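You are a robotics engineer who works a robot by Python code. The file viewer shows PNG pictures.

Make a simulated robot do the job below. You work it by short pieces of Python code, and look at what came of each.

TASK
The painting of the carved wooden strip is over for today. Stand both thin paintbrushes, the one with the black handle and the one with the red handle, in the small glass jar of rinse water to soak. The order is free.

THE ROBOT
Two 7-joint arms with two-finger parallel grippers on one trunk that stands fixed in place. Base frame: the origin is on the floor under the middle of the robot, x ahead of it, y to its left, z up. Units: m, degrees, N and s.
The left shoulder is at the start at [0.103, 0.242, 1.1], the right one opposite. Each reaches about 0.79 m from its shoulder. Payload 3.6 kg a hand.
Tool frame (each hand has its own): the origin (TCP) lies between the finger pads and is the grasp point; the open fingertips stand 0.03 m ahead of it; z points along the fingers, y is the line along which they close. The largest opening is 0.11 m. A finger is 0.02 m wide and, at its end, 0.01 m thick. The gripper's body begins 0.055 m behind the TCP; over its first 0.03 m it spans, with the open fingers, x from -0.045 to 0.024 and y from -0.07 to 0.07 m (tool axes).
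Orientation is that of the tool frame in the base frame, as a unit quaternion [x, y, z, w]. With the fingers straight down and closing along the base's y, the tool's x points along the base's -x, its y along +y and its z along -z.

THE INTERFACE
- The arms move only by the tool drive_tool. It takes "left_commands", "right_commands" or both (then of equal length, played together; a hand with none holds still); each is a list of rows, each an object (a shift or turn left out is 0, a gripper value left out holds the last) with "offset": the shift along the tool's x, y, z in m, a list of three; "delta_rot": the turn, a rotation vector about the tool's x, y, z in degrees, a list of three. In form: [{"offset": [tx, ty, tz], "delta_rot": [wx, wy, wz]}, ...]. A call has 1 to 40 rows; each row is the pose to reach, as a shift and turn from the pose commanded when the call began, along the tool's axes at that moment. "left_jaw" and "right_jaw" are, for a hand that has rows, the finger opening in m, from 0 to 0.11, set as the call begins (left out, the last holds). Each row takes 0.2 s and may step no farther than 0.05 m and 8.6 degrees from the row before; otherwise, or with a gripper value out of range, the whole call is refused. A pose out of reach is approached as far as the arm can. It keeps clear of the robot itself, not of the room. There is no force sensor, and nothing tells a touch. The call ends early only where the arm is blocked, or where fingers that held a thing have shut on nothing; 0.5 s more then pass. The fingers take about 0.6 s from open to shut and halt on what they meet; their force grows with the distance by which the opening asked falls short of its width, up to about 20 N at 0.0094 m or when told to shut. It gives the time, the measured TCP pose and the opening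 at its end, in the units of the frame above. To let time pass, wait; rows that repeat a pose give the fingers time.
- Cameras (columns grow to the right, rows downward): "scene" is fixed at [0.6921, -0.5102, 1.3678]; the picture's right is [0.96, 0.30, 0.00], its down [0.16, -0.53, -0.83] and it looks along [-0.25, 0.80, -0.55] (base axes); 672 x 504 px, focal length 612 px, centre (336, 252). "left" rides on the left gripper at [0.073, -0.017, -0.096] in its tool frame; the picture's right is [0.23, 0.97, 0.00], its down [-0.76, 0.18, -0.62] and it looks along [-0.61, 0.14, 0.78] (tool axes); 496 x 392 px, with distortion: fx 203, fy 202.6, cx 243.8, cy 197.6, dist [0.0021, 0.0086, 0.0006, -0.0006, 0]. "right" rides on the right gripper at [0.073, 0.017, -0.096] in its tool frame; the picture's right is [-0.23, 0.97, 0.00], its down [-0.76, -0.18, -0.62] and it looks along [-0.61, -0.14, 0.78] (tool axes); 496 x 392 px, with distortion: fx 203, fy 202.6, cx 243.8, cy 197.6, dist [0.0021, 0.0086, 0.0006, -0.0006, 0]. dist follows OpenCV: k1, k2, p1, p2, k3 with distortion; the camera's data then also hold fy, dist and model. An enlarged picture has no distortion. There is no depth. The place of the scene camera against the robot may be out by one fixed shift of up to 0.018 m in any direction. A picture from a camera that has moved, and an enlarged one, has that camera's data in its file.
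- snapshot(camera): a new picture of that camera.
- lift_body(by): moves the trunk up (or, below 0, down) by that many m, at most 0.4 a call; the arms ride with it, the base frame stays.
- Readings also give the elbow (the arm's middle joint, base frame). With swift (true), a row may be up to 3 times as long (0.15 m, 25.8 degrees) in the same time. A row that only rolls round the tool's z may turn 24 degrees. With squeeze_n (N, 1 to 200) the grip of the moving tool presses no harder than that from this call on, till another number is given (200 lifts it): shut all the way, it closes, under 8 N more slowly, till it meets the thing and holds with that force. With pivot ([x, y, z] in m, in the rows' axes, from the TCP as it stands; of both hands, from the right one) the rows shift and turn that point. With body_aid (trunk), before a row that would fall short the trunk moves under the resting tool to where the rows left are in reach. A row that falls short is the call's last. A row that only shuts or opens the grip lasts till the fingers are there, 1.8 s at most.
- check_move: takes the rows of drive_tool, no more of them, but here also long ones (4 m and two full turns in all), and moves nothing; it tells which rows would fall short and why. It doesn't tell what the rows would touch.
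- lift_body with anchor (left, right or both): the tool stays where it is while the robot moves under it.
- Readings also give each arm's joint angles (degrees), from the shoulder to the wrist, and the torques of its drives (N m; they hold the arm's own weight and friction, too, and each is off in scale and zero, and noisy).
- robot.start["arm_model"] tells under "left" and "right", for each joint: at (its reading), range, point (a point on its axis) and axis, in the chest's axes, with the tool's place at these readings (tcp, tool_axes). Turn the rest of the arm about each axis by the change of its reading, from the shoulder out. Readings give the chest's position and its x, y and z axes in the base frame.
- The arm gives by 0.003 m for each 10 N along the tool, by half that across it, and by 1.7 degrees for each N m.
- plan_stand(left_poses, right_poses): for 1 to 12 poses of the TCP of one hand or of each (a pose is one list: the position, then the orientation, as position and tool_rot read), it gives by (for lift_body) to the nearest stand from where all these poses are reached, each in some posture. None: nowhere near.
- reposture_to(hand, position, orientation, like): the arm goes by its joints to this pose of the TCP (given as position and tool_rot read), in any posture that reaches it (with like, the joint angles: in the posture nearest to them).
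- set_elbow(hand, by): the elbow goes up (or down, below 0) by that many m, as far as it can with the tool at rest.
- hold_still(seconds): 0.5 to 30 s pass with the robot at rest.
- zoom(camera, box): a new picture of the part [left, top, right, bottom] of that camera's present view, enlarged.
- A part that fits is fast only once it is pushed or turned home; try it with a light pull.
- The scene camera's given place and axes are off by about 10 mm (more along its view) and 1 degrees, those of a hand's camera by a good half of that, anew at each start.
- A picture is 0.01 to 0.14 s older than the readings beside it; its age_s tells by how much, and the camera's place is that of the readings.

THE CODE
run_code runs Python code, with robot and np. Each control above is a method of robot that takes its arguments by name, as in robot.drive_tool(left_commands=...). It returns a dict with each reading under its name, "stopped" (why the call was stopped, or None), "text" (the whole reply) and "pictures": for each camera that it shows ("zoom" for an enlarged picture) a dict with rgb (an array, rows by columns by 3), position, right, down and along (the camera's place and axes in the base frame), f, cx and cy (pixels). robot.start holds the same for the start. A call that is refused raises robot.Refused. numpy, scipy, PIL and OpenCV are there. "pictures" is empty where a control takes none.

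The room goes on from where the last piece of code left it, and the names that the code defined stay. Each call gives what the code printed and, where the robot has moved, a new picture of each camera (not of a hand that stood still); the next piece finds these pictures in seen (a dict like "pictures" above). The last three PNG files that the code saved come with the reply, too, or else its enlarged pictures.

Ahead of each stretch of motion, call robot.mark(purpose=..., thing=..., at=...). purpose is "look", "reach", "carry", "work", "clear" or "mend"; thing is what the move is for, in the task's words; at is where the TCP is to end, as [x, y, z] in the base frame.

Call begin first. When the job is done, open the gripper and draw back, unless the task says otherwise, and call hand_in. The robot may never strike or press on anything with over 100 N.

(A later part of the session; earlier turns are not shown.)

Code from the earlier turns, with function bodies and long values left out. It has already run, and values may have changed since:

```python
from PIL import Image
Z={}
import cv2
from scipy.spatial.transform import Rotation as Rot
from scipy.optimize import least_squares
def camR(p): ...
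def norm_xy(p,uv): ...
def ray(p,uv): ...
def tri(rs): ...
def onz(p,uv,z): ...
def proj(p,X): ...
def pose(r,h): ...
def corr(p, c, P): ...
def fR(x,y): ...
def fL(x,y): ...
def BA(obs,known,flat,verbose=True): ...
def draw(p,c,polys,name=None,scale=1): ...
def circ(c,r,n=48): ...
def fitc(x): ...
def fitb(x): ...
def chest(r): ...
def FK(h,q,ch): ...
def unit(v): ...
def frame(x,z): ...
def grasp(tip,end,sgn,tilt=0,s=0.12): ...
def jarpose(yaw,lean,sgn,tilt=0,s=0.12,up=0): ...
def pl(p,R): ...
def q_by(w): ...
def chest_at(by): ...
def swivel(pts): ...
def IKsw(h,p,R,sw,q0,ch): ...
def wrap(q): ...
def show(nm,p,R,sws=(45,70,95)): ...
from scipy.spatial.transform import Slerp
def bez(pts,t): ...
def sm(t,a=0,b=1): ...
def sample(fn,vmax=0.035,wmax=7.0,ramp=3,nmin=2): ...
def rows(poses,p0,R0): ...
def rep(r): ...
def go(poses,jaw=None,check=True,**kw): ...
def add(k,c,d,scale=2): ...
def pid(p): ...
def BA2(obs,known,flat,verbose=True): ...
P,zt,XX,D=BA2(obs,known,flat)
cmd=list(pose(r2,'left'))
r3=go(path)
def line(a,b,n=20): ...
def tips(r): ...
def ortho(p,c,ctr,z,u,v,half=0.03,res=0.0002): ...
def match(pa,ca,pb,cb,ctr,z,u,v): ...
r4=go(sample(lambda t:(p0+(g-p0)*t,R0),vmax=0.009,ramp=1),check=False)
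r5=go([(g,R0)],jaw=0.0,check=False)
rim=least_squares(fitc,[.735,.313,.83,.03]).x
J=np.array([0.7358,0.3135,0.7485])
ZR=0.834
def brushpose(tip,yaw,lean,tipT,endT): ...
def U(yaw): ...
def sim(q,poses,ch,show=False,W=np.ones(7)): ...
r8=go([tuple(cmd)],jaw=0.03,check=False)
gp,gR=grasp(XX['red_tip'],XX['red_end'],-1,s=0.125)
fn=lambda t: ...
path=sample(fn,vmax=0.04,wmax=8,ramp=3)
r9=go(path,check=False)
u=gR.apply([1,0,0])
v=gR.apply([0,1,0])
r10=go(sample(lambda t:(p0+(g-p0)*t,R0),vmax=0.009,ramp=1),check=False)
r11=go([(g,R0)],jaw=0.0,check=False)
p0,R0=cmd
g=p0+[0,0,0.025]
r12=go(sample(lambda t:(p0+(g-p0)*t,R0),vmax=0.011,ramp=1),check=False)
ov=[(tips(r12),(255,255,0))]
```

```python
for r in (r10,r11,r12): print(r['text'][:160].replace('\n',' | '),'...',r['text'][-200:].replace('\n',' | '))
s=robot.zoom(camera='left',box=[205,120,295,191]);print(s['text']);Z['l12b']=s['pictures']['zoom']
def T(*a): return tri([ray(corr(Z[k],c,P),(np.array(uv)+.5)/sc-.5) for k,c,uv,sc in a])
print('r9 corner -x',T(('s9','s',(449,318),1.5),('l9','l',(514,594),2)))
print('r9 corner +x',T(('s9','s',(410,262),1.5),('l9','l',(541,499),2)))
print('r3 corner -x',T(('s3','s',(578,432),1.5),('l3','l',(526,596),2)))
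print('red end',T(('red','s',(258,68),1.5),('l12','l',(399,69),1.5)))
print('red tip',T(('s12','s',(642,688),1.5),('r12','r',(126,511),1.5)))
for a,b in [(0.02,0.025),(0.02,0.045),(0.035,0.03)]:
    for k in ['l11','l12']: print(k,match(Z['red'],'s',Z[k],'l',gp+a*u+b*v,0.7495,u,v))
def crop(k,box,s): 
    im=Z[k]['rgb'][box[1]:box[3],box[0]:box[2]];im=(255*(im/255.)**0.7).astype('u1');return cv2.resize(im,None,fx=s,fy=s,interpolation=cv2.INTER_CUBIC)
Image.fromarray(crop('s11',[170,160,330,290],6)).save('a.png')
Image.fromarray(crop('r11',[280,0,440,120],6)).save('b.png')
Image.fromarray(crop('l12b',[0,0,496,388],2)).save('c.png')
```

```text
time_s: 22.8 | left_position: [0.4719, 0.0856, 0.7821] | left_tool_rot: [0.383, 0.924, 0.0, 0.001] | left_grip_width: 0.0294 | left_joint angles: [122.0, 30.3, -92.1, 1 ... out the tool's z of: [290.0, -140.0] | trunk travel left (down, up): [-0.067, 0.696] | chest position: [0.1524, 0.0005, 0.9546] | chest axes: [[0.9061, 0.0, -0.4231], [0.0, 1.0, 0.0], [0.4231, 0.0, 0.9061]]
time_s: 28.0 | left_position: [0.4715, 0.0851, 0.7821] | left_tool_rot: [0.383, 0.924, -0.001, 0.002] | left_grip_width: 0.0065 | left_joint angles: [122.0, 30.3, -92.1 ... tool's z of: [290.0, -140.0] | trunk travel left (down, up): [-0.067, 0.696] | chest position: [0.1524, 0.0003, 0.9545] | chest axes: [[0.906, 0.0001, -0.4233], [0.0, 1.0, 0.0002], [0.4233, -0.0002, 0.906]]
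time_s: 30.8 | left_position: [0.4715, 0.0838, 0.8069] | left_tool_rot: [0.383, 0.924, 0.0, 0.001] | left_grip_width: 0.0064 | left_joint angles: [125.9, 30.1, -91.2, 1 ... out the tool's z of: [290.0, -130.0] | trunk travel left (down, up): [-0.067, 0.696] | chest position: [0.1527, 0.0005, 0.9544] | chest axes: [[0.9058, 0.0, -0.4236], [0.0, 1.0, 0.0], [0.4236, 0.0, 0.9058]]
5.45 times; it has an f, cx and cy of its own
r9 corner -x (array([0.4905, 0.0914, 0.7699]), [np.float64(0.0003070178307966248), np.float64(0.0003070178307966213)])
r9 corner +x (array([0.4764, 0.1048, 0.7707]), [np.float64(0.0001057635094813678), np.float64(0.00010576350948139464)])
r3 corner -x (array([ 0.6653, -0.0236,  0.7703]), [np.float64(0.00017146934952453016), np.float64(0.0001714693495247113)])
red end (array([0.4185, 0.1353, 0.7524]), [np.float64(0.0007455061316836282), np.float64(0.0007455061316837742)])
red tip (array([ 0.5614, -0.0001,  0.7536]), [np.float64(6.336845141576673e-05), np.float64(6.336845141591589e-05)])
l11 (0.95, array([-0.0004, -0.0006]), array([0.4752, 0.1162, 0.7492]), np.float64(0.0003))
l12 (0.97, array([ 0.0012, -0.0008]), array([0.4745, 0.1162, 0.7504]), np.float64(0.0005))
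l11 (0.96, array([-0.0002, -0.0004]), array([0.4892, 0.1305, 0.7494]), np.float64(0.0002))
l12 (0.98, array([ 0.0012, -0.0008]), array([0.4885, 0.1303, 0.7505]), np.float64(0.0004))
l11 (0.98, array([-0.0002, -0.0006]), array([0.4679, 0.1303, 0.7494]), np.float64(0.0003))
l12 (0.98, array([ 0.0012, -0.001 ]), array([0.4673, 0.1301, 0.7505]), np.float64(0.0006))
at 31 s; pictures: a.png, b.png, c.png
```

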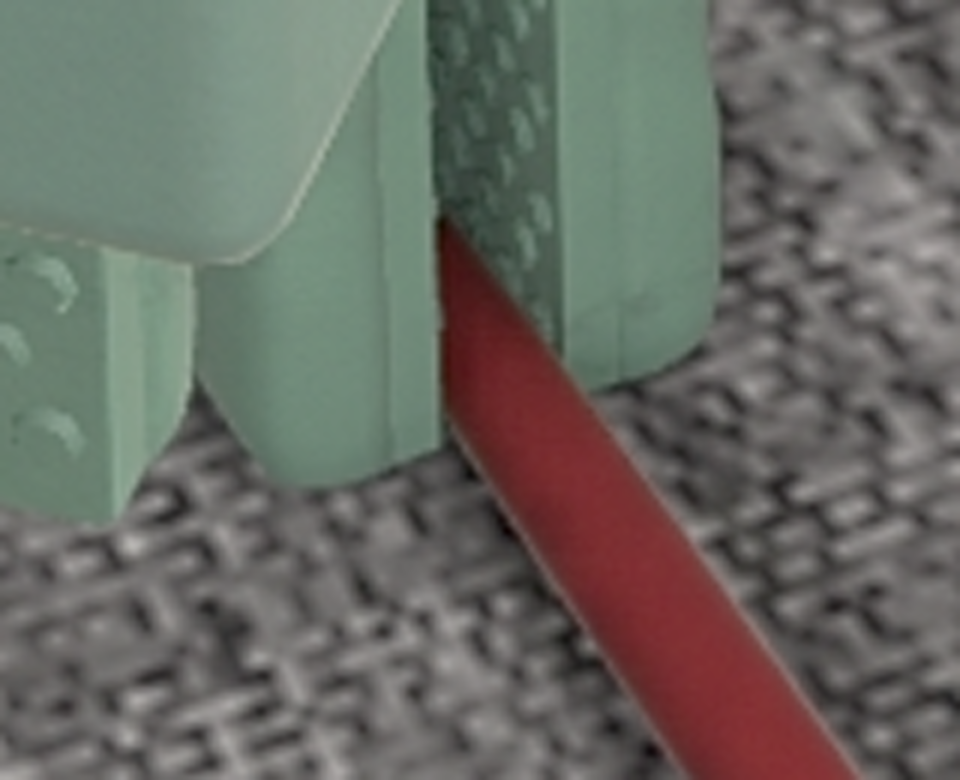

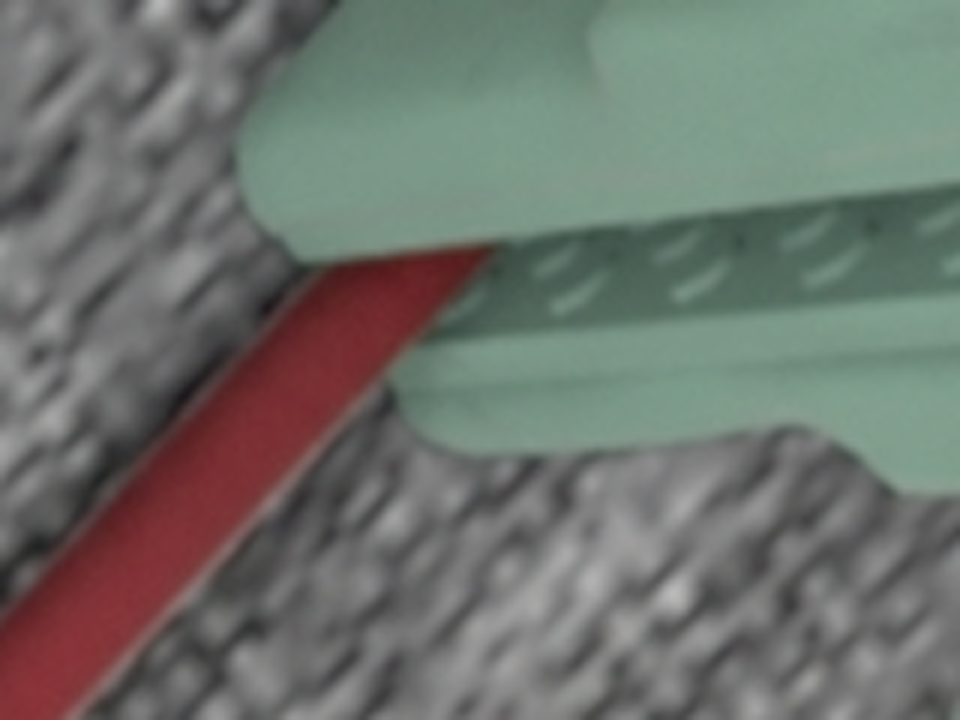

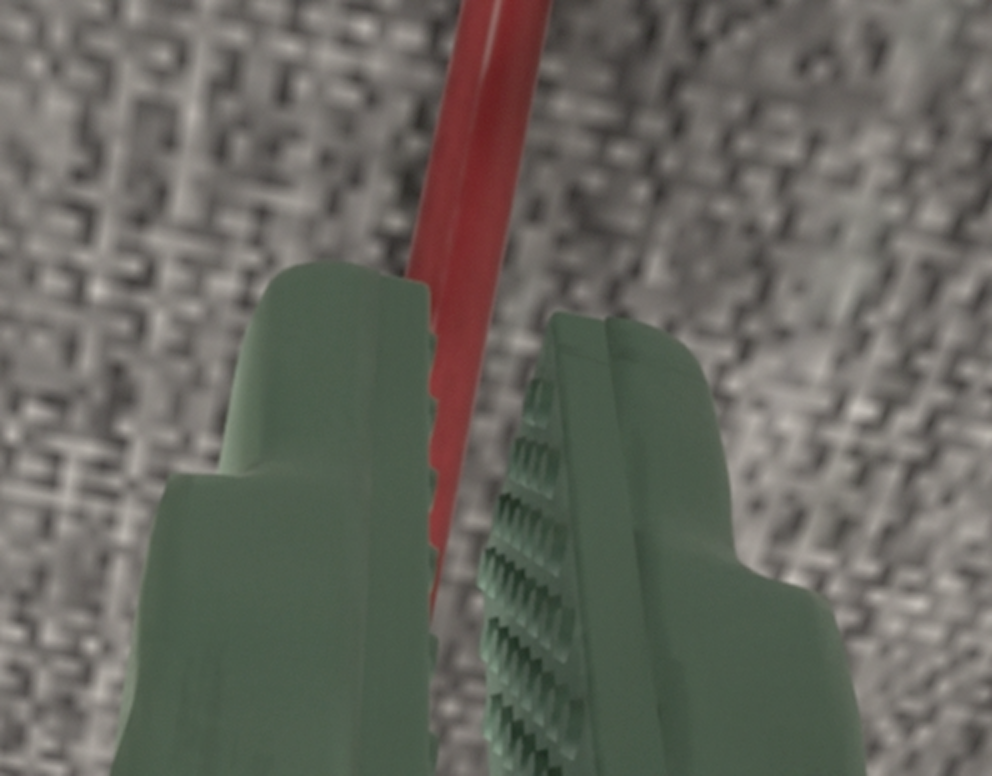

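```python
print(r11['text']);print(r12['text'])
def orthoc(p,c,ctr,z,u,v,half=0.08,res=0.0003):
    q=corr(p,c,P);g=np.arange(-half,half,res);A,B=np.meshgrid(g,g)
    X=np.array([ctr[0],ctr[1],z])+A[...,None]*u+B[...,None]*v
    cc=(X-q['position'])@camR(q)
    mx=(q['f']*cc[...,0]/cc[...,2]+q['cx']).astype('f4');my=(q['f']*cc[...,1]/cc[...,2]+q['cy']).astype('f4')
    return cv2.remap(p['rgb'],mx,my,cv2.INTER_LINEAR)
Image.fromarray(np.hstack([orthoc(Z[k],'l',gp,0.7495,v,-u) for k in ['l9','l11','l12']])).save('a.png')
Image.fromarray(np.hstack([orthoc(Z[k],'s',gp,0.7495,v,-u) for k in ['red','s11','s12']])).save('b.png')
for a in [0.05,0.03,0.01,-0.01]:
    print(a,[ (lambda m:(m[0],tuple((m[1]*1000).round(1).tolist())))(match(Z['red'],'s',Z['l11'],'l',gp+a*u+b*v,0.7495,u,v)) for b in [-0.022,-0.016,0.018,0.03]])
for a in [-0.01,-0.025,-0.045,-0.065]:
    print(a,[ (lambda m:(m[0],tuple((m[1]*1000).round(1).tolist())))(match(Z['red'],'s',Z['s11'],'s',gp+a*u+b*v,0.7495,u,v)) for b in [-0.022,-0.016,0.02,0.03]])
```

```text
time_s: 28.0
left_position: [0.4715, 0.0851, 0.7821]
left_tool_rot: [0.383, 0.924, -0.001, 0.002]
left_grip_width: 0.0065
left_joint angles: [122.0, 30.3, -92.1, 122.8, 129.5, -106.4, 81.0]
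left_joint torques: [10.86, 0.35, 5.54, -0.04, -0.08, -0.18, -0.07]
left_elbow: [0.4542, 0.3737, 0.9786]
right_position: [0.5185, -0.1567, 0.9584]
right_tool_rot: [0.0, 1.0, 0.001, 0.0]
right_grip_width: 0.11
right_joint angles: [150.1, 37.7, -95.9, 105.4, -100.5, 120.8, -153.1]
right_joint torques: [12.48, -0.19, 7.51, -2.25, 0.29, 0.2, 0.14]
right_elbow: [0.3892, -0.4099, 1.0948]
left joints allow a turn about the tool's z of: [290.0, -140.0]
trunk travel left (down, up): [-0.067, 0.696]
chest position: [0.1524, 0.0003, 0.9545]
chest axes: [[0.906, 0.0001, -0.4233], [0.0, 1.0, 0.0002], [0.4233, -0.0002, 0.906]]
time_s: 30.8
left_position: [0.4715, 0.0838, 0.8069]
left_tool_rot: [0.383, 0.924, 0.0, 0.001]
left_grip_width: 0.0064
left_joint angles: [125.9, 30.1, -91.2, 122.1, 134.3, -107.4, 80.9]
left_joint torques: [11.93, -0.03, 7.14, -0.46, -0.04, -0.01, -0.06]
left_elbow: [0.4491, 0.3731, 0.9998]
right_position: [0.5188, -0.1566, 0.9583]
right_tool_rot: [0.0, 1.0, 0.0, -0.001]
right_grip_width: 0.11
right_joint angles: [150.1, 37.7, -95.9, 105.4, -100.5, 120.8, -153.1]
right_joint torques: [12.3, -0.15, 7.44, -2.21, 0.28, 0.21, 0.16]
right_elbow: [0.3892, -0.4099, 1.0948]
left joints allow a turn about the tool's z of: [290.0, -130.0]
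trunk travel left (down, up): [-0.067, 0.696]
chest position: [0.1527, 0.0005, 0.9544]
chest axes: [[0.9058, 0.0, -0.4236], [0.0, 1.0, 0.0], [0.4236, 0.0, 0.9058]]
0.05 [(0.9, (0.2, -2.0)), (0.89, (0.2, -1.8)), (0.97, (0.0, -1.0)), (0.97, (0.0, -0.8))]
0.03 [(0.41, (0.0, -3.8)), (0.32, (0.0, -3.6)), (0.95, (-0.2, -0.8)), (0.98, (-0.2, -0.6))]
0.01 [(0.78, (-0.6, -6.0)), (0.58, (-0.6, -6.0)), (0.69, (-0.6, -0.4)), (0.96, (-0.4, -0.4))]
-0.01 [(0.42, (-1.2, -5.2)), (0.33, (-1.0, -5.2)), (0.16, (-0.6, -0.2)), (0.56, (-0.6, -0.2))]
-0.01 [(0.58, (-0.4, -4.4)), (0.54, (-0.2, -4.2)), (0.83, (-0.2, 0.0)), (0.97, (-0.2, -0.2))]
-0.025 [(0.69, (-0.4, -3.2)), (0.62, (-0.4, -3.0)), (0.98, (-0.2, -0.2)), (0.98, (-0.2, -0.2))]
-0.045 [(0.89, (-0.6, -1.6)), (0.82, (-0.4, -1.4)), (0.98, (-0.2, -0.4)), (0.97, (-0.2, -0.2))]
-0.065 [(0.94, (-0.6, -1.0)), (0.95, (-0.4, -0.8)), (0.98, (-0.2, -0.4)), (0.97, (-0.2, -0.4))]
at 31 s; pictures: a.png, b.png
```

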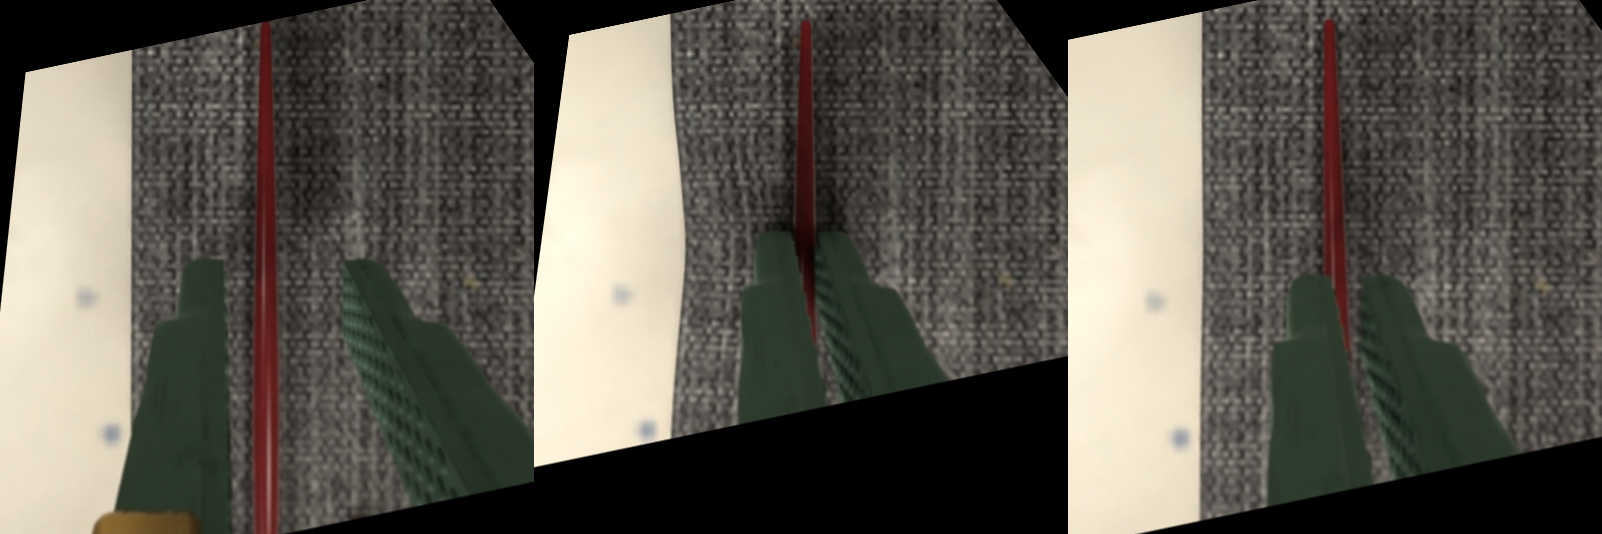

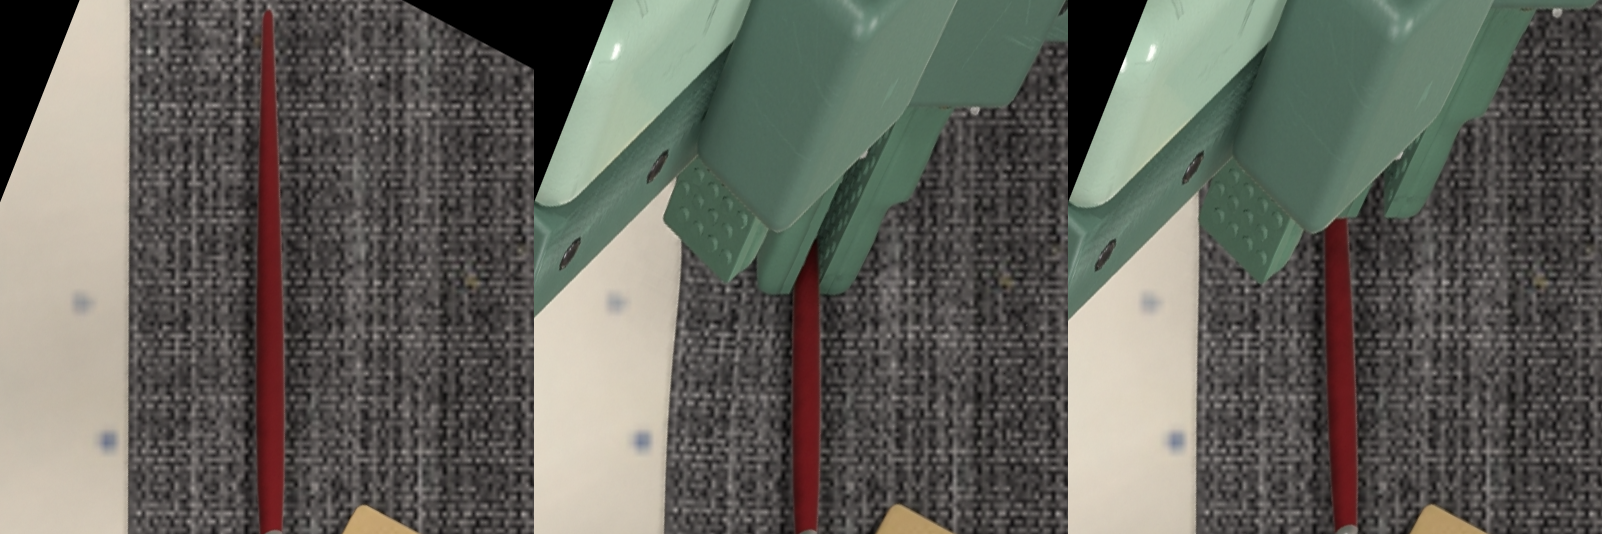

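```python
def pnp(k,ref,ctr,u,v,As,Bs,zm=0.7495,rot_sd=0.1):
    q=corr(Z[k],'l',P);W=[];I=[]
    for a in As:
        for b in Bs:
            c=np.r_[(ctr+a*u+b*v)[:2],zm]
            uv=np.array([proj(q,c+0.008*(i*u+j*v)) for i in(-1,1) for j in(-1,1)])
            if uv.min()<0 or uv[:,0].max()>495 or uv[:,1].max()>Z[k]['rgb'].shape[0]-1: continue
            A=ortho(Z[ref],'s',c,zm,u,v,0.012);B=ortho(Z[k],'l',c,zm,u,v,0.008)
            m=cv2.matchTemplate(A,B,cv2.TM_CCOEFF_NORMED);_,mx,_,(i,j)=cv2.minMaxLoc(m)
            if mx<0.9 or min(i,j)<1 or max(i,j)>m.shape[0]-2: continue
            di=.5*(m[j,i-1]-m[j,i+1])/(m[j,i-1]-2*m[j,i]+m[j,i+1]);dj=.5*(m[j-1,i]-m[j+1,i])/(m[j-1,i]-2*m[j,i]+m[j+1,i])
            d=np.array([i+di,j+dj])*0.0002-0.004
            W.append(c+d[0]*u+d[1]*v);I.append(proj(q,c))
    def cam(x):
        z=dict(q);z['position']=q['position']+x[:3];z['right'],z['down'],z['along']=(Rot.from_rotvec(x[3:]).as_matrix()@camR(q)).T;return z
    f=lambda x:np.r_[np.concatenate([proj(cam(x),w)-i for w,i in zip(W,I)])/0.3,np.degrees(x[3:])/rot_sd]
    s=least_squares(f,np.zeros(6),loss='soft_l1',x_scale=0.001)
    return s.x,len(W),np.sqrt(np.mean(s.fun[:-3]**2))*.3,q['position']
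ub,vb=unit(np.r_[(XX['blk_tip']-XX['blk_end'])[:2],0]),None;vb=np.cross([0,0,-1],ub);gb=np.array([0.6446,-0.0184,0.78])
for k,r,zc,ref,ctr,uu,vv,Bs in [('l3',r3,.7994,'blk',gb,ub,vb,[-.06,-.04,-.02,.02,.04,.06]),('l5',r5,.7801,'blk',gb,ub,vb,[-.03,-.02,.02,.03,.04]),('l9',r9,.7997,'red',gp,u,v,[.02,.035,.05,.065,.08]),('l11',r11,.7799,'red',gp,u,v,[.02,.035,.05,.065,.08]),('l12',r12,.8049,'red',gp,u,v,[.02,.035,.05,.065,.08])]:
    x,n,e,cp=pnp(k,ref,ctr,uu,vv,np.arange(-0.045,0.065,0.012),Bs,rot_sd=0.5)
    p,R=pose(r,'left');tcp=cp+x[:3]+Rot.from_rotvec(x[3:]).apply(p-cp)
    print(k,n,round(e,2),'dcam',x[:3],np.degrees(x[3:]).round(2),'tcp',tcp,'read',p,'cmd z',zc,'FK',FK('left',r['left_joint angles'],chest(r))[0])
# contact force from torque change
for ra,rb in [(r3,r4),(r3,r5),(r9,r10),(r9,r11),(r12,r11),(r9,r12)]:
    t,Rt,pts,ax=FK('left',rb['left_joint angles'],chest(rb));Jz=np.cross(ax,t-pts)[:,2]
    dt=np.array(rb['left_joint torques'])-ra['left_joint torques'];print(round(-(Jz@dt)/(Jz@Jz),1),Jz.round(2),dt)
```

```text
l3 32 0.06 dcam [-0.0004  0.0016 -0.0006] [-0.19  0.1   0.07] tcp [ 0.644  -0.0169  0.8004] read [ 0.6445 -0.0182  0.8008] cmd z 0.7994 FK [ 0.6437 -0.0172  0.8012]
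l5 17 0.3 dcam [-0.0016  0.0006  0.0003] [0.2  0.19 0.08] tcp [ 0.6424 -0.0174  0.782 ] read [ 0.6442 -0.0184  0.782 ] cmd z 0.7801 FK [ 0.6447 -0.0171  0.7825]
l9 30 0.05 dcam [-0.0007  0.0002  0.0005] [-0.02 -0.15  0.07] tcp [0.4711 0.0861 0.8006] read [0.4715 0.0859 0.8   ] cmd z 0.7997 FK [0.4704 0.0863 0.8015]
l11 28 0.12 dcam [-0.0014 -0.0009  0.0008] [ 0.02 -0.28  0.27] tcp [0.4708 0.0845 0.7832] read [0.4715 0.0851 0.7821] cmd z 0.7799 FK [0.4699 0.0849 0.7827]
l12 34 0.06 dcam [-0.0019 -0.     -0.0001] [ 0.03 -0.17  0.16] tcp [0.47   0.084  0.8069] read [0.4715 0.0838 0.8069] cmd z 0.8049 FK [0.4701 0.0842 0.8078]
3.8 [ 0.47  0.02  0.27 -0.02  0.    0.   -0.  ] [-1.98 -0.32 -0.68  0.09 -0.04  0.12 -0.05]
2.8 [ 0.47  0.02  0.27 -0.02 -0.   -0.    0.  ] [-1.57 -0.02 -0.35  0.18 -0.06  0.08 -0.02]
4.5 [ 0.3   0.02  0.29 -0.03 -0.   -0.    0.  ] [-1.15 -1.13 -1.42  0.21  0.15  0.18  0.01]
4.4 [ 0.3   0.02  0.29 -0.03 -0.    0.   -0.  ] [-0.76 -0.35 -1.83  0.16 -0.08 -0.2   0.04]
4.5 [ 0.3   0.02  0.29 -0.03 -0.    0.   -0.  ] [-1.07  0.38 -1.6   0.42 -0.04 -0.17 -0.01]
-0.1 [ 0.3   0.03  0.28 -0.05 -0.   -0.   -0.  ] [ 0.31 -0.73 -0.23 -0.26 -0.04 -0.03  0.05]
at 31 s; pictures: none, as the robot has not moved
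```

```python
x,n,e,cp=pnp('l12','red',gp,u,v,np.arange(-0.045,0.065,0.012),[.02,.035,.05,.065,.08],rot_sd=0.5)
def fix(k,x):
    z=corr(Z[k],'l',P);Rm=camR(z);z['position']=z['position']+x[:3];z['right'],z['down'],z['along']=(Rot.from_rotvec(x[3:]).as_matrix()@Rm).T;return z
e_=onz(fix('l12',x),(399/1.5,69/1.5),0.7515);t_=np.array([0.5614,-0.0001,0.7536])
fc=(onz(fix('l12b',x),(429/2,284/2),0.776)+onz(fix('l12b',x),(554/2,311/2),0.776))/2-u*0.0105
d=unit(t_-e_);gpt=t_-d*0.122;print(e_,fc,gpt,np.degrees(np.arctan2(d[1],d[0])))
p0,R0=cmd;g=p0+np.r_[(gpt-fc)[:2],-0.0235];gR2=frame(-np.r_[d[:2],0],[0,0,-1]);print(g-p0,R0.inv().apply(g-p0))
sl=Slerp([0,1],Rot.concatenate([R0,gR2]))
robot.mark(purpose='mend',thing='paintbrush with the red handle',at=[float(a) for a in g])
path=sample(lambda t:(p0+(g-p0)*np.array([sm(t,0,.7),sm(t,0,.7),t]),sl(sm(t,0,.7))),vmax=0.009,ramp=1)
r13=go(path,jaw=0.02,check=False)
def fz(ra,rb):
    t,Rt,pts,ax=FK('left',rb['left_joint angles'],chest(rb));Jz=np.cross(ax,t-pts)[:,2]
    dt=np.array(rb['left_joint torques'])-ra['left_joint torques'];return round(-(Jz@dt)/(Jz@Jz),1)
print('Fz',fz(r9,r13),fz(r12,r13))
Z['l13']=robot.zoom(camera='left',box=[130,0,390,205])['pictures']['zoom']
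Z['s13']=robot.zoom(camera='scene',box=[255,312,415,432])['pictures']['zoom']
Z['r13']=robot.zoom(camera='right',box=[336,0,496,126])['pictures']['zoom']
x,n,e,cp=pnp('l13','red',gp,u,v,np.arange(-0.045,0.065,0.012),[.02,.035,.05,.065,.08],rot_sd=0.5)
p,R=pose(r13,'left');print('pnp tcp',cp+x[:3]+Rot.from_rotvec(x[3:]).apply(p-cp),FK('left',r13['left_joint angles'],chest(r13))[0])
```

```text
[0.4164 0.1352 0.7515] [0.4716 0.084  0.776 ] [0.4722 0.0831 0.7523] -43.015113607569546
[ 0.0006 -0.0009 -0.0235] [-0.0011 -0.0002  0.0235]
stopped None
time_s 32.0
left_position [0.4714, 0.0822, 0.7825]
left_tool_rot [0.369, 0.929, 0.0, -0.002]
left_grip_width 0.02
left_joint angles [121.9, 29.9, -91.8, 122.4, 130.1, -107.0, 83.1]
left_joint torques [12.28, 0.2, 7.06, 0.02, -0.05, 0.04, -0.1]
left_elbow [0.4532, 0.3718, 0.9784]
right_position [0.5187, -0.1565, 0.9583]
right_tool_rot [0.0, 1.0, 0.0, -0.001]
chest position [0.1527, 0.0005, 0.9545]
err [ 0.0002 -0.0002  0.0011] [ 0.0841  0.2133 -0.311 ]
Fz -0.5 -0.4
pnp tcp [0.4708 0.0818 0.7836] [0.4702 0.0836 0.7837]
at 32 s; pictures: scene, left, 268_zoom.png, 269_zoom.png, 270_zoom.png
```

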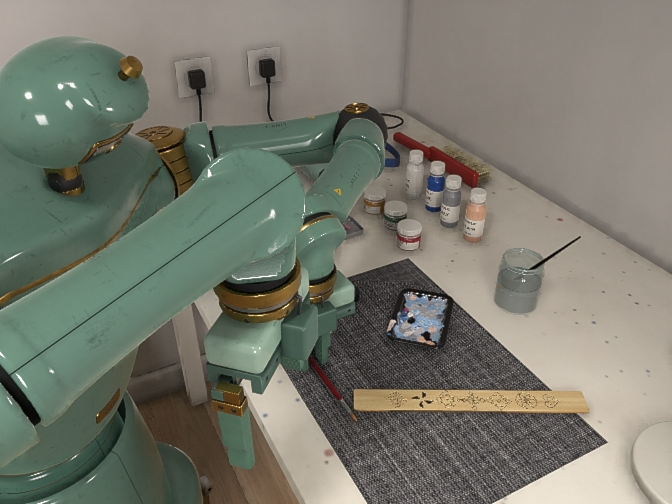

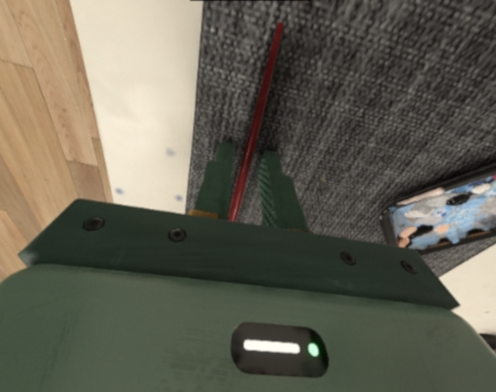

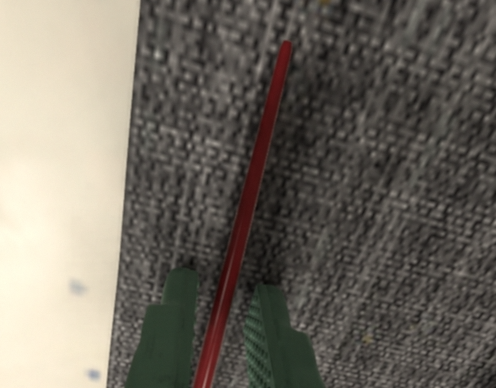

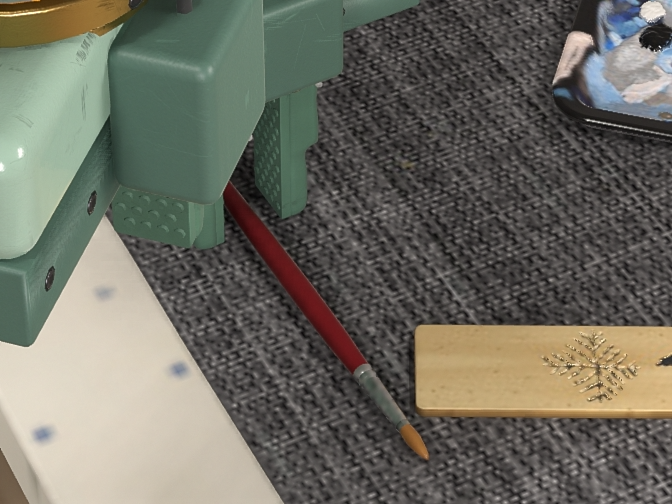

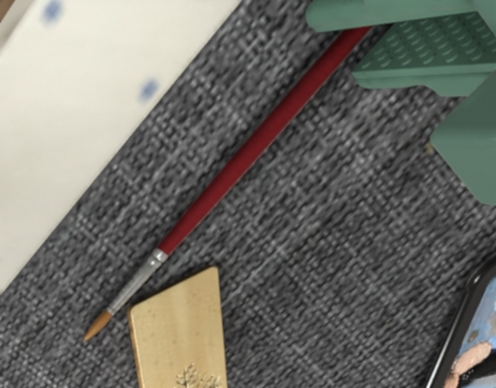

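```python
r14=go([tuple(cmd)],jaw=0.0,check=False)
print('Fz',fz(r13,r14))
Z['l14']=robot.zoom(camera='left',box=[130,0,390,205])['pictures']['zoom']
Z['s14']=robot.zoom(camera='scene',box=[255,312,415,432])['pictures']['zoom']
Z['r14']=robot.zoom(camera='right',box=[336,0,496,126])['pictures']['zoom']
Image.fromarray(np.hstack([crop('s11',[170,160,330,290],4),crop('s14',[170,160,330,290],4)])).save('a.png')
Image.fromarray(np.hstack([crop('r11',[280,0,440,120],4),crop('r14',[280,0,440,120],4)])).save('b.png')
Image.fromarray(np.hstack([Z['l11']['rgb'],Z['l14']['rgb']])).save('c.png')
```

```text
stopped None
time_s 32.6
left_position [0.4719, 0.0822, 0.7822]
left_tool_rot [0.369, 0.929, 0.0, -0.002]
left_grip_width 0.0059
left_joint angles [121.8, 29.8, -91.8, 122.2, 130.0, -107.0, 82.9]
left_joint torques [12.61, -0.34, 7.0, -0.16, -0.02, 0.01, -0.07]
left_elbow [0.4553, 0.372, 0.9781]
right_position [0.5187, -0.1565, 0.9583]
right_tool_rot [0.0, 1.0, 0.0, -0.001]
chest position [0.1526, 0.0005, 0.9545]
err [ 0.0007 -0.0002  0.0008] [ 0.0841  0.2133 -0.311 ]
Fz -0.4
at 33 s; pictures: scene, left, a.png, b.png, c.png
```

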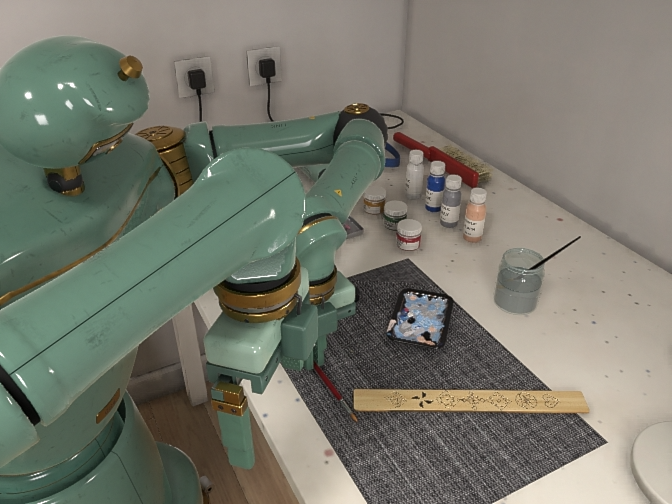

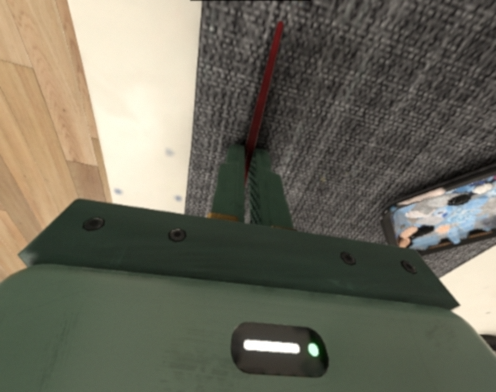

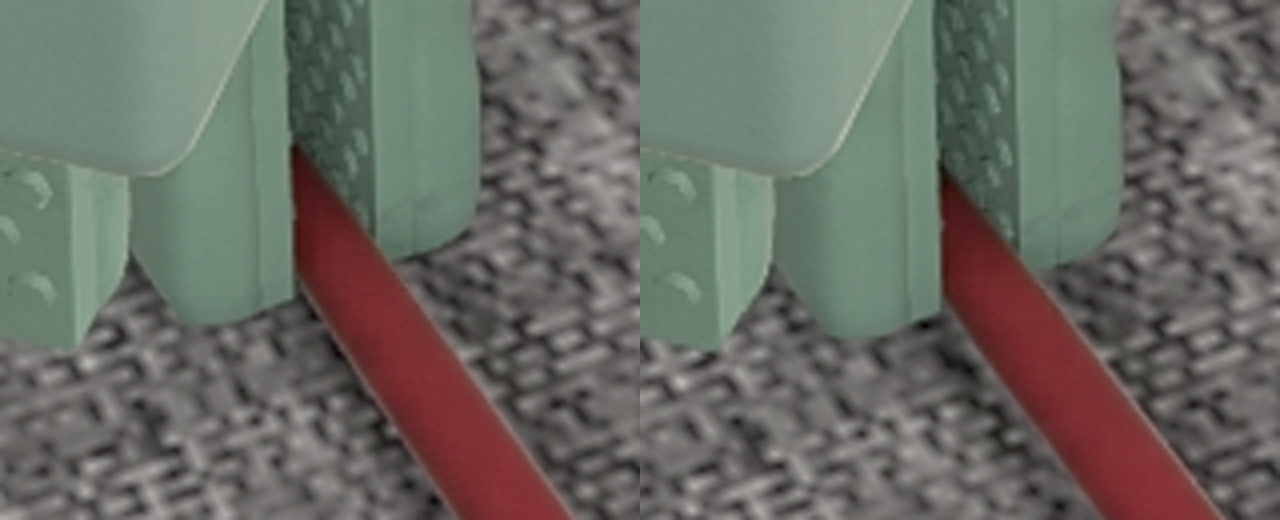

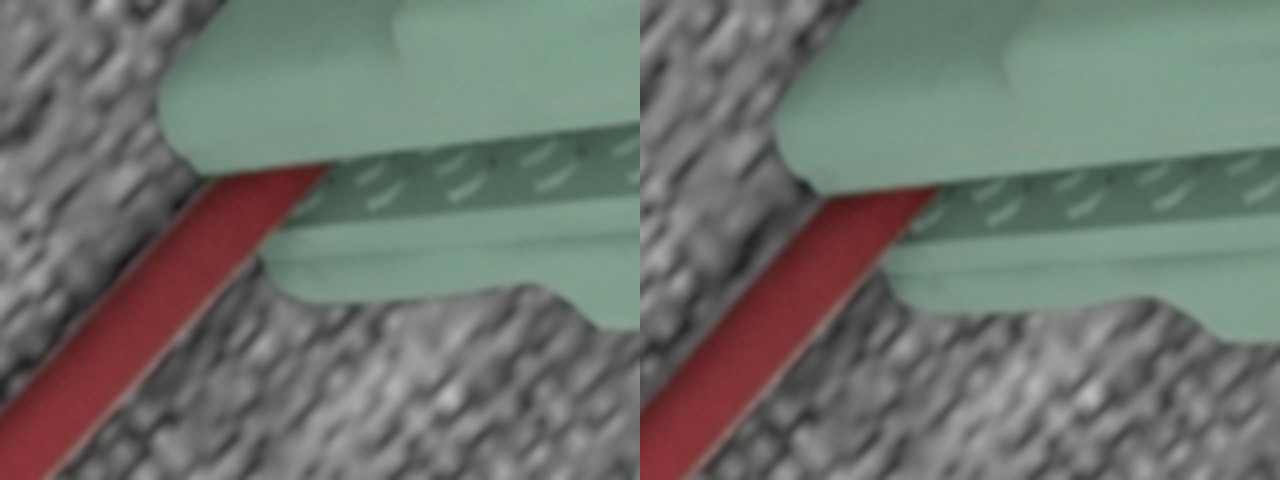

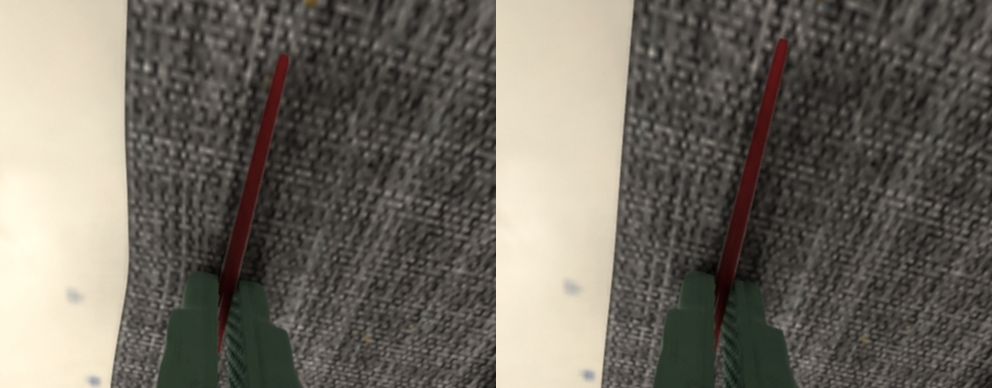

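```python
Z['l8']=r8['pictures']['left']
bend,e=T(('s9j','s',(801,177),1.5),('l8','l',(234,201),1));print(bend,e)
def plane(k,c,a,b,sc):
    q=corr(Z[k],c,P);return unit(np.cross(ray(q,np.array(a)/sc)[1],ray(q,np.array(b)/sc)[1]))
bd=unit(np.cross(plane('s9j','s',(801,177),(490,383),1.5),plane('l8','l',(234,201),(283,25),1)));bd*=-np.sign(bd[2])
btip=bend+bd*0.186;print('black tip',btip,btip[:2]-J[:2],'lean',np.degrees(np.arccos(-bd[2])),'yaw',np.degrees(np.arctan2(-bd[1],-bd[0])),'rim',(bend+bd*(ZR-bend[2])/bd[2])[:2]-J[:2])
tipR=np.array([-0.1215,0,0.0265]);endR=np.array([0.0775,0,0.0295])
sb=np.linspace(0,0.186,94);Bp=btip-sb[:,None]*bd;Br=np.interp(sb,[0,.01,.036,.07,.12,.186],[.0007,.0013,.0025,.0032,.0025,.0013])
sr=np.linspace(0,0.199,100);Rr=np.interp(sr,[0,.012,.04,.085,.125,.199],[.001,.0027,.003,.004,.0035,.0015])
def clear(p,R,jaw=0.006):
    t=p+R.apply(tipR);d=unit(R.apply(endR-tipR));X=t+sr[:,None]*d
    cb=(np.linalg.norm(X[:,None]-Bp[None],axis=2)-Rr[:,None]-Br[None]).min()
    rad=np.linalg.norm(X[:,:2]-J[:2],axis=1);m=X[:,2]<ZR+0.002
    cj=(np.interp(X[:,2],[0.75,0.812,0.82,0.84],[.031,.031,.0275,.0275])-rad-Rr)[m].min() if m.any() else 1
    L=R.inv().apply(Bp-p);cf=(np.linalg.norm(np.maximum(np.abs(L-[0,0,-0.0125])-[0.01,jaw/2+0.012,0.0435],0),axis=1)-Br).min()
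    return cb,cj,cf
best=[]
for yaw in [30,40,50]:
    for lean in [10,14,18,22]:
        bb=None
        for a in np.arange(-0.024,0.012,0.002):
            for b in np.arange(-0.02,0.021,0.002):
                p,R=brushpose(np.r_[J[:2],0.757]+U(yaw)*a+U(yaw+90)*b,yaw,lean,tipR,endR);c=clear(p,R,0.025)
                if bb is None or min(c)>bb[0]: bb=(min(c),a,b,c)
        print(yaw,lean,np.array(bb[:3]),np.array(bb[3]))
```

```text
Traceback (most recent call last):
  File "code33", line 2, in <module>
    Z['l8']=r8['pictures']['left']
            ~~~~~~~~~~~~~~^^^^^^^^
KeyError: 'left'
at 33 s; pictures: none, as the robot has not moved
```

```python
Z['l8']=Z['l7']
bend,e=T(('s9j','s',(801,177),1.5),('l8','l',(234,201),1));print(bend,e)
def plane(k,c,a,b,sc):
    q=corr(Z[k],c,P);return unit(np.cross(ray(q,np.array(a)/sc)[1],ray(q,np.array(b)/sc)[1]))
bd=unit(np.cross(plane('s9j','s',(801,177),(490,383),1.5),plane('l8','l',(234,201),(283,25),1)));bd*=-np.sign(bd[2])
btip=bend+bd*0.186;print('black tip',btip,btip[:2]-J[:2],'lean',np.degrees(np.arccos(-bd[2])),'yaw',np.degrees(np.arctan2(-bd[1],-bd[0])),'rim',(bend+bd*(ZR-bend[2])/bd[2])[:2]-J[:2])
tipR=np.array([-0.1215,0,0.0265]);endR=np.array([0.0775,0,0.0295])
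sb=np.linspace(0,0.186,94);Bp=btip-sb[:,None]*bd;Br=np.interp(sb,[0,.01,.036,.07,.12,.186],[.0007,.0013,.0025,.0032,.0025,.0013])
sr=np.linspace(0,0.199,100);Rr=np.interp(sr,[0,.012,.04,.085,.125,.199],[.001,.0027,.003,.004,.0035,.0015])
def clear(p,R,jaw=0.006):
    t=p+R.apply(tipR);d=unit(R.apply(endR-tipR));X=t+sr[:,None]*d
    cb=(np.linalg.norm(X[:,None]-Bp[None],axis=2)-Rr[:,None]-Br[None]).min()
    rad=np.linalg.norm(X[:,:2]-J[:2],axis=1);m=X[:,2]<ZR+0.002
    cj=(np.interp(X[:,2],[0.75,0.812,0.82,0.84],[.031,.031,.0275,.0275])-rad-Rr)[m].min() if m.any() else 1
    L=R.inv().apply(Bp-p);cf=(np.linalg.norm(np.maximum(np.abs(L-[0,0,-0.0125])-[0.01,jaw/2+0.012,0.0435],0),axis=1)-Br).min()
    return cb,cj,cf
for yaw in [25,35,45]:
    for lean in [10,14,18,22]:
        bb=None
        for a in np.arange(-0.024,0.012,0.002):
            for b in np.arange(-0.02,0.021,0.002):
                p,R=brushpose(np.r_[J[:2],0.757]+U(yaw)*a+U(yaw+90)*b,yaw,lean,tipR,endR);c=clear(p,R,0.025)
                if bb is None or min(c)>bb[0]: bb=(min(c),a,b,c)
        print(yaw,lean,np.array(bb[:3]),np.array(bb[3]))
```

```text
[0.8031 0.2776 0.9087] [np.float64(0.0002780158767523233), np.float64(0.0002780158767525555)]
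black tip [0.7121 0.3307 0.7555] [-0.0237  0.0172] lean 34.51889708318406 yaw -30.30453747951541 rim [ 0.0229 -0.01  ]
25 10 [ 0.0096 -0.02   -0.004 ] [0.01   0.0096 0.0229]
25 14 [ 0.0079 -0.022  -0.    ] [0.0079 0.008  0.018 ]
25 18 [ 0.006 -0.024 -0.   ] [0.0066 0.006  0.0125]
25 22 [ 0.004 -0.024  0.01 ] [0.004  0.004  0.0139]
35 10 [ 0.0096 -0.02   -0.004 ] [0.0097 0.0096 0.0187]
35 14 [ 0.008 -0.022 -0.   ] [0.0081 0.008  0.0154]
35 18 [ 0.006 -0.024 -0.   ] [0.0065 0.006  0.0112]
35 22 [ 0.0047 -0.024   0.008 ] [0.0048 0.0047 0.0152]
45 10 [ 0.0096 -0.02    0.004 ] [0.0097 0.0096 0.0204]
45 14 [ 0.0079 -0.022  -0.    ] [0.0079 0.008  0.0143]
45 18 [ 0.0066 -0.022   0.008 ] [0.0066 0.0066 0.019 ]
45 22 [ 0.0049 -0.022   0.012 ] [0.0053 0.0049 0.0222]
at 33 s; pictures: none, as the robot has not moved
```

```python
YR=40;LR=20
pf,Ra=brushpose(np.r_[J[:2],0.757]-U(YR)*0.0215+U(YR+90)*0.011,YR,LR,tipR,endR)
pa,Ra=brushpose(np.r_[J[:2],ZR+0.018]+U(YR)*0.002+U(YR+90)*0.010,YR,LR,tipR,endR)
print(pa,pf,[np.array(clear(pa+(pf-pa)*t,Ra)) for t in np.linspace(0,1,8)],clear(pf,Ra,0.025))
p0,R0=cmd;pl_=p0+[0,0,0.025];sl=Slerp([0,1],Rot.concatenate([R0,Ra]))
fn=lambda t:(bez([pl_,pl_+[0.01,0.01,0.12],pa+[-0.09,-0.05,0.05],pa],t),sl(0.5*sm(t,0.03,0.95)+0.5*t))
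carry=sample(fn,vmax=0.042,wmax=8.4,ramp=3)
o=sim(r14['left_joint angles'],carry+[(pf,Ra)],chest(r14))
for (p,R),(q,e,s) in zip(carry+[(pf,Ra)],o):
    tp=p+R.apply(tipR);print(p,tp,round(np.linalg.norm(tp[:2]-J[:2]),3),q.round(0),e,np.array(clear(p,R)).round(3))
print(len(carry),robot.check_move(left_commands=rows([(pl_,R0)]+carry+[(pf,Ra)],*cmd))['text'])
```

```text
[0.7422 0.332  0.9755] [0.7236 0.3176 0.8805] [array([0.034 , 1.    , 0.0809]), array([0.0272, 1.    , 0.0732]), array([0.0207, 0.0147, 0.0656]), array([0.0154, 0.0136, 0.0581]), array([0.0115, 0.0136, 0.0505]), array([0.0083, 0.0117, 0.043 ]), array([0.0067, 0.0089, 0.0354]), array([0.0051, 0.0058, 0.0279])] (np.float64(0.00510964101941699), np.float64(0.005849430648533359), np.float64(0.019969002001776696))
[0.4721 0.0834 0.8142] [ 0.5596 -0.0005  0.7865] 0.36 [ 127.   29.  -91.  121.  136. -109.   83.] [0.4508 0.3692 1.0038] [ 0.341 -0.335  0.33 ]
[0.475  0.0865 0.829 ] [0.5598 0.0006 0.7987] 0.359 [ 129.   29.  -91.  119.  140. -112.   81.] [0.4492 0.366  1.0171] [ 0.338 -0.329  0.326]
[0.4811 0.093  0.8479] [0.5611 0.0043 0.8131] 0.355 [ 133.   28.  -92.  117.  145. -116.   79.] [0.4462 0.3617 1.0342] [ 0.33  -0.326  0.319]
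[0.4911 0.1037 0.8689] [0.5639 0.0118 0.8274] 0.347 [ 137.   27.  -93.  114.  151. -122.   75.] [0.4416 0.3568 1.053 ] [ 0.317 -0.321  0.305]
[0.5023 0.1156 0.8866] [0.5676 0.0216 0.838 ] 0.337 [ 140.   26.  -95.  111.  155. -128.   71.] [0.4369 0.3525 1.0684] [0.302 1.    0.291]
[0.5144 0.1284 0.9021] [0.5719 0.0334 0.8461] 0.325 [ 143.   25.  -96.  108.  158. -133.   67.] [0.4323 0.349  1.0809] [0.287 1.    0.276]
[0.5271 0.1417 0.9159] [0.5767 0.047  0.8524] 0.31 [ 145.   25.  -98.  106.  160. -139.   62.] [0.4281 0.3464 1.0907] [0.271 1.    0.261]
[0.5404 0.1554 0.9282] [0.5822 0.0622 0.8573] 0.295 [ 147.   24. -100.  105.  161. -144.   58.] [0.4245 0.3452 1.0977] [0.256 1.    0.246]
[0.5541 0.1695 0.9394] [0.5883 0.0791 0.8611] 0.277 [ 148.   25. -101.  103.  162. -149.   54.] [0.4218 0.3456 1.102 ] [0.24 1.   0.23]
[0.5684 0.1839 0.9494] [0.5952 0.0975 0.8641] 0.258 [ 148.   25. -102.  103.  161. -154.   50.] [0.42   0.3479 1.1032] [0.224 1.    0.215]
[0.5831 0.1985 0.9584] [0.603  0.1173 0.8664] 0.237 [ 148.   26. -102.  102.  159. -159.   46.] [0.4194 0.3523 1.1012] [0.208 1.    0.2  ]
[0.5983 0.2134 0.9665] [0.6118 0.1384 0.8681] 0.215 [ 147.   27. -102.  102.  157. -164.   42.] [0.4198 0.3588 1.0958] [0.192 1.    0.184]
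[0.6141 0.2285 0.9735] [0.6217 0.1608 0.8694] 0.191 [ 145.   29. -100.  102.  154. -169.   38.] [0.4211 0.3674 1.0863] [0.174 1.    0.168]
[0.6305 0.2439 0.9794] [0.633  0.1842 0.8703] 0.165 [ 142.   31.  -98.  102.  151. -174.   33.] [0.4232 0.3776 1.0722] [0.157 1.    0.152]
[0.6476 0.2595 0.9841] [0.6458 0.2086 0.8706] 0.138 [ 138.   33.  -93.  102.  147. -181.   29.] [0.426  0.3888 1.0525] [0.138 1.    0.137]
[0.6657 0.2753 0.9873] [0.6602 0.2337 0.8703] 0.11 [ 132.   36.  -87.  102.  144. -189.   26.] [0.4289 0.3996 1.0267] [0.117 1.    0.122]
[0.6849 0.2914 0.9887] [0.6768 0.2594 0.8688] 0.08 [ 125.   37.  -80.  101.  143. -200.   23.] [0.431  0.4084 0.9963] [0.094 1.    0.108]
[0.7059 0.3079 0.9874] [0.6959 0.2854 0.8655] 0.049 [ 117.   38.  -72.  100.  144. -212.   23.] [0.431  0.4146 0.9667] [0.069 1.    0.096]
[0.7234 0.3203 0.9835] [0.7126 0.3046 0.8606] 0.025 [ 113.   39.  -68.   98.  146. -223.   24.] [0.4298 0.4175 0.9472] [0.049 1.    0.088]
[0.7361 0.3284 0.9786] [0.7248 0.3168 0.8553] 0.011 [ 110.   39.  -65.   97.  147. -230.   25.] [0.4288 0.4186 0.9355] [0.038 1.    0.083]
[0.7422 0.332  0.9755] [0.7309 0.3224 0.852 ] 0.01 [ 109.   39.  -64.   96.  148. -233.   25.] [0.4282 0.4191 0.93  ] [0.034 1.    0.081]
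[0.7236 0.3176 0.8805] [0.7123 0.3081 0.757 ] 0.024 [  98.   41.  -68.  103.  141. -232.   35.] [0.4146 0.4278 0.8838] [0.005 0.006 0.028]
21 every row is in reach
at 33 s; pictures: scene
```

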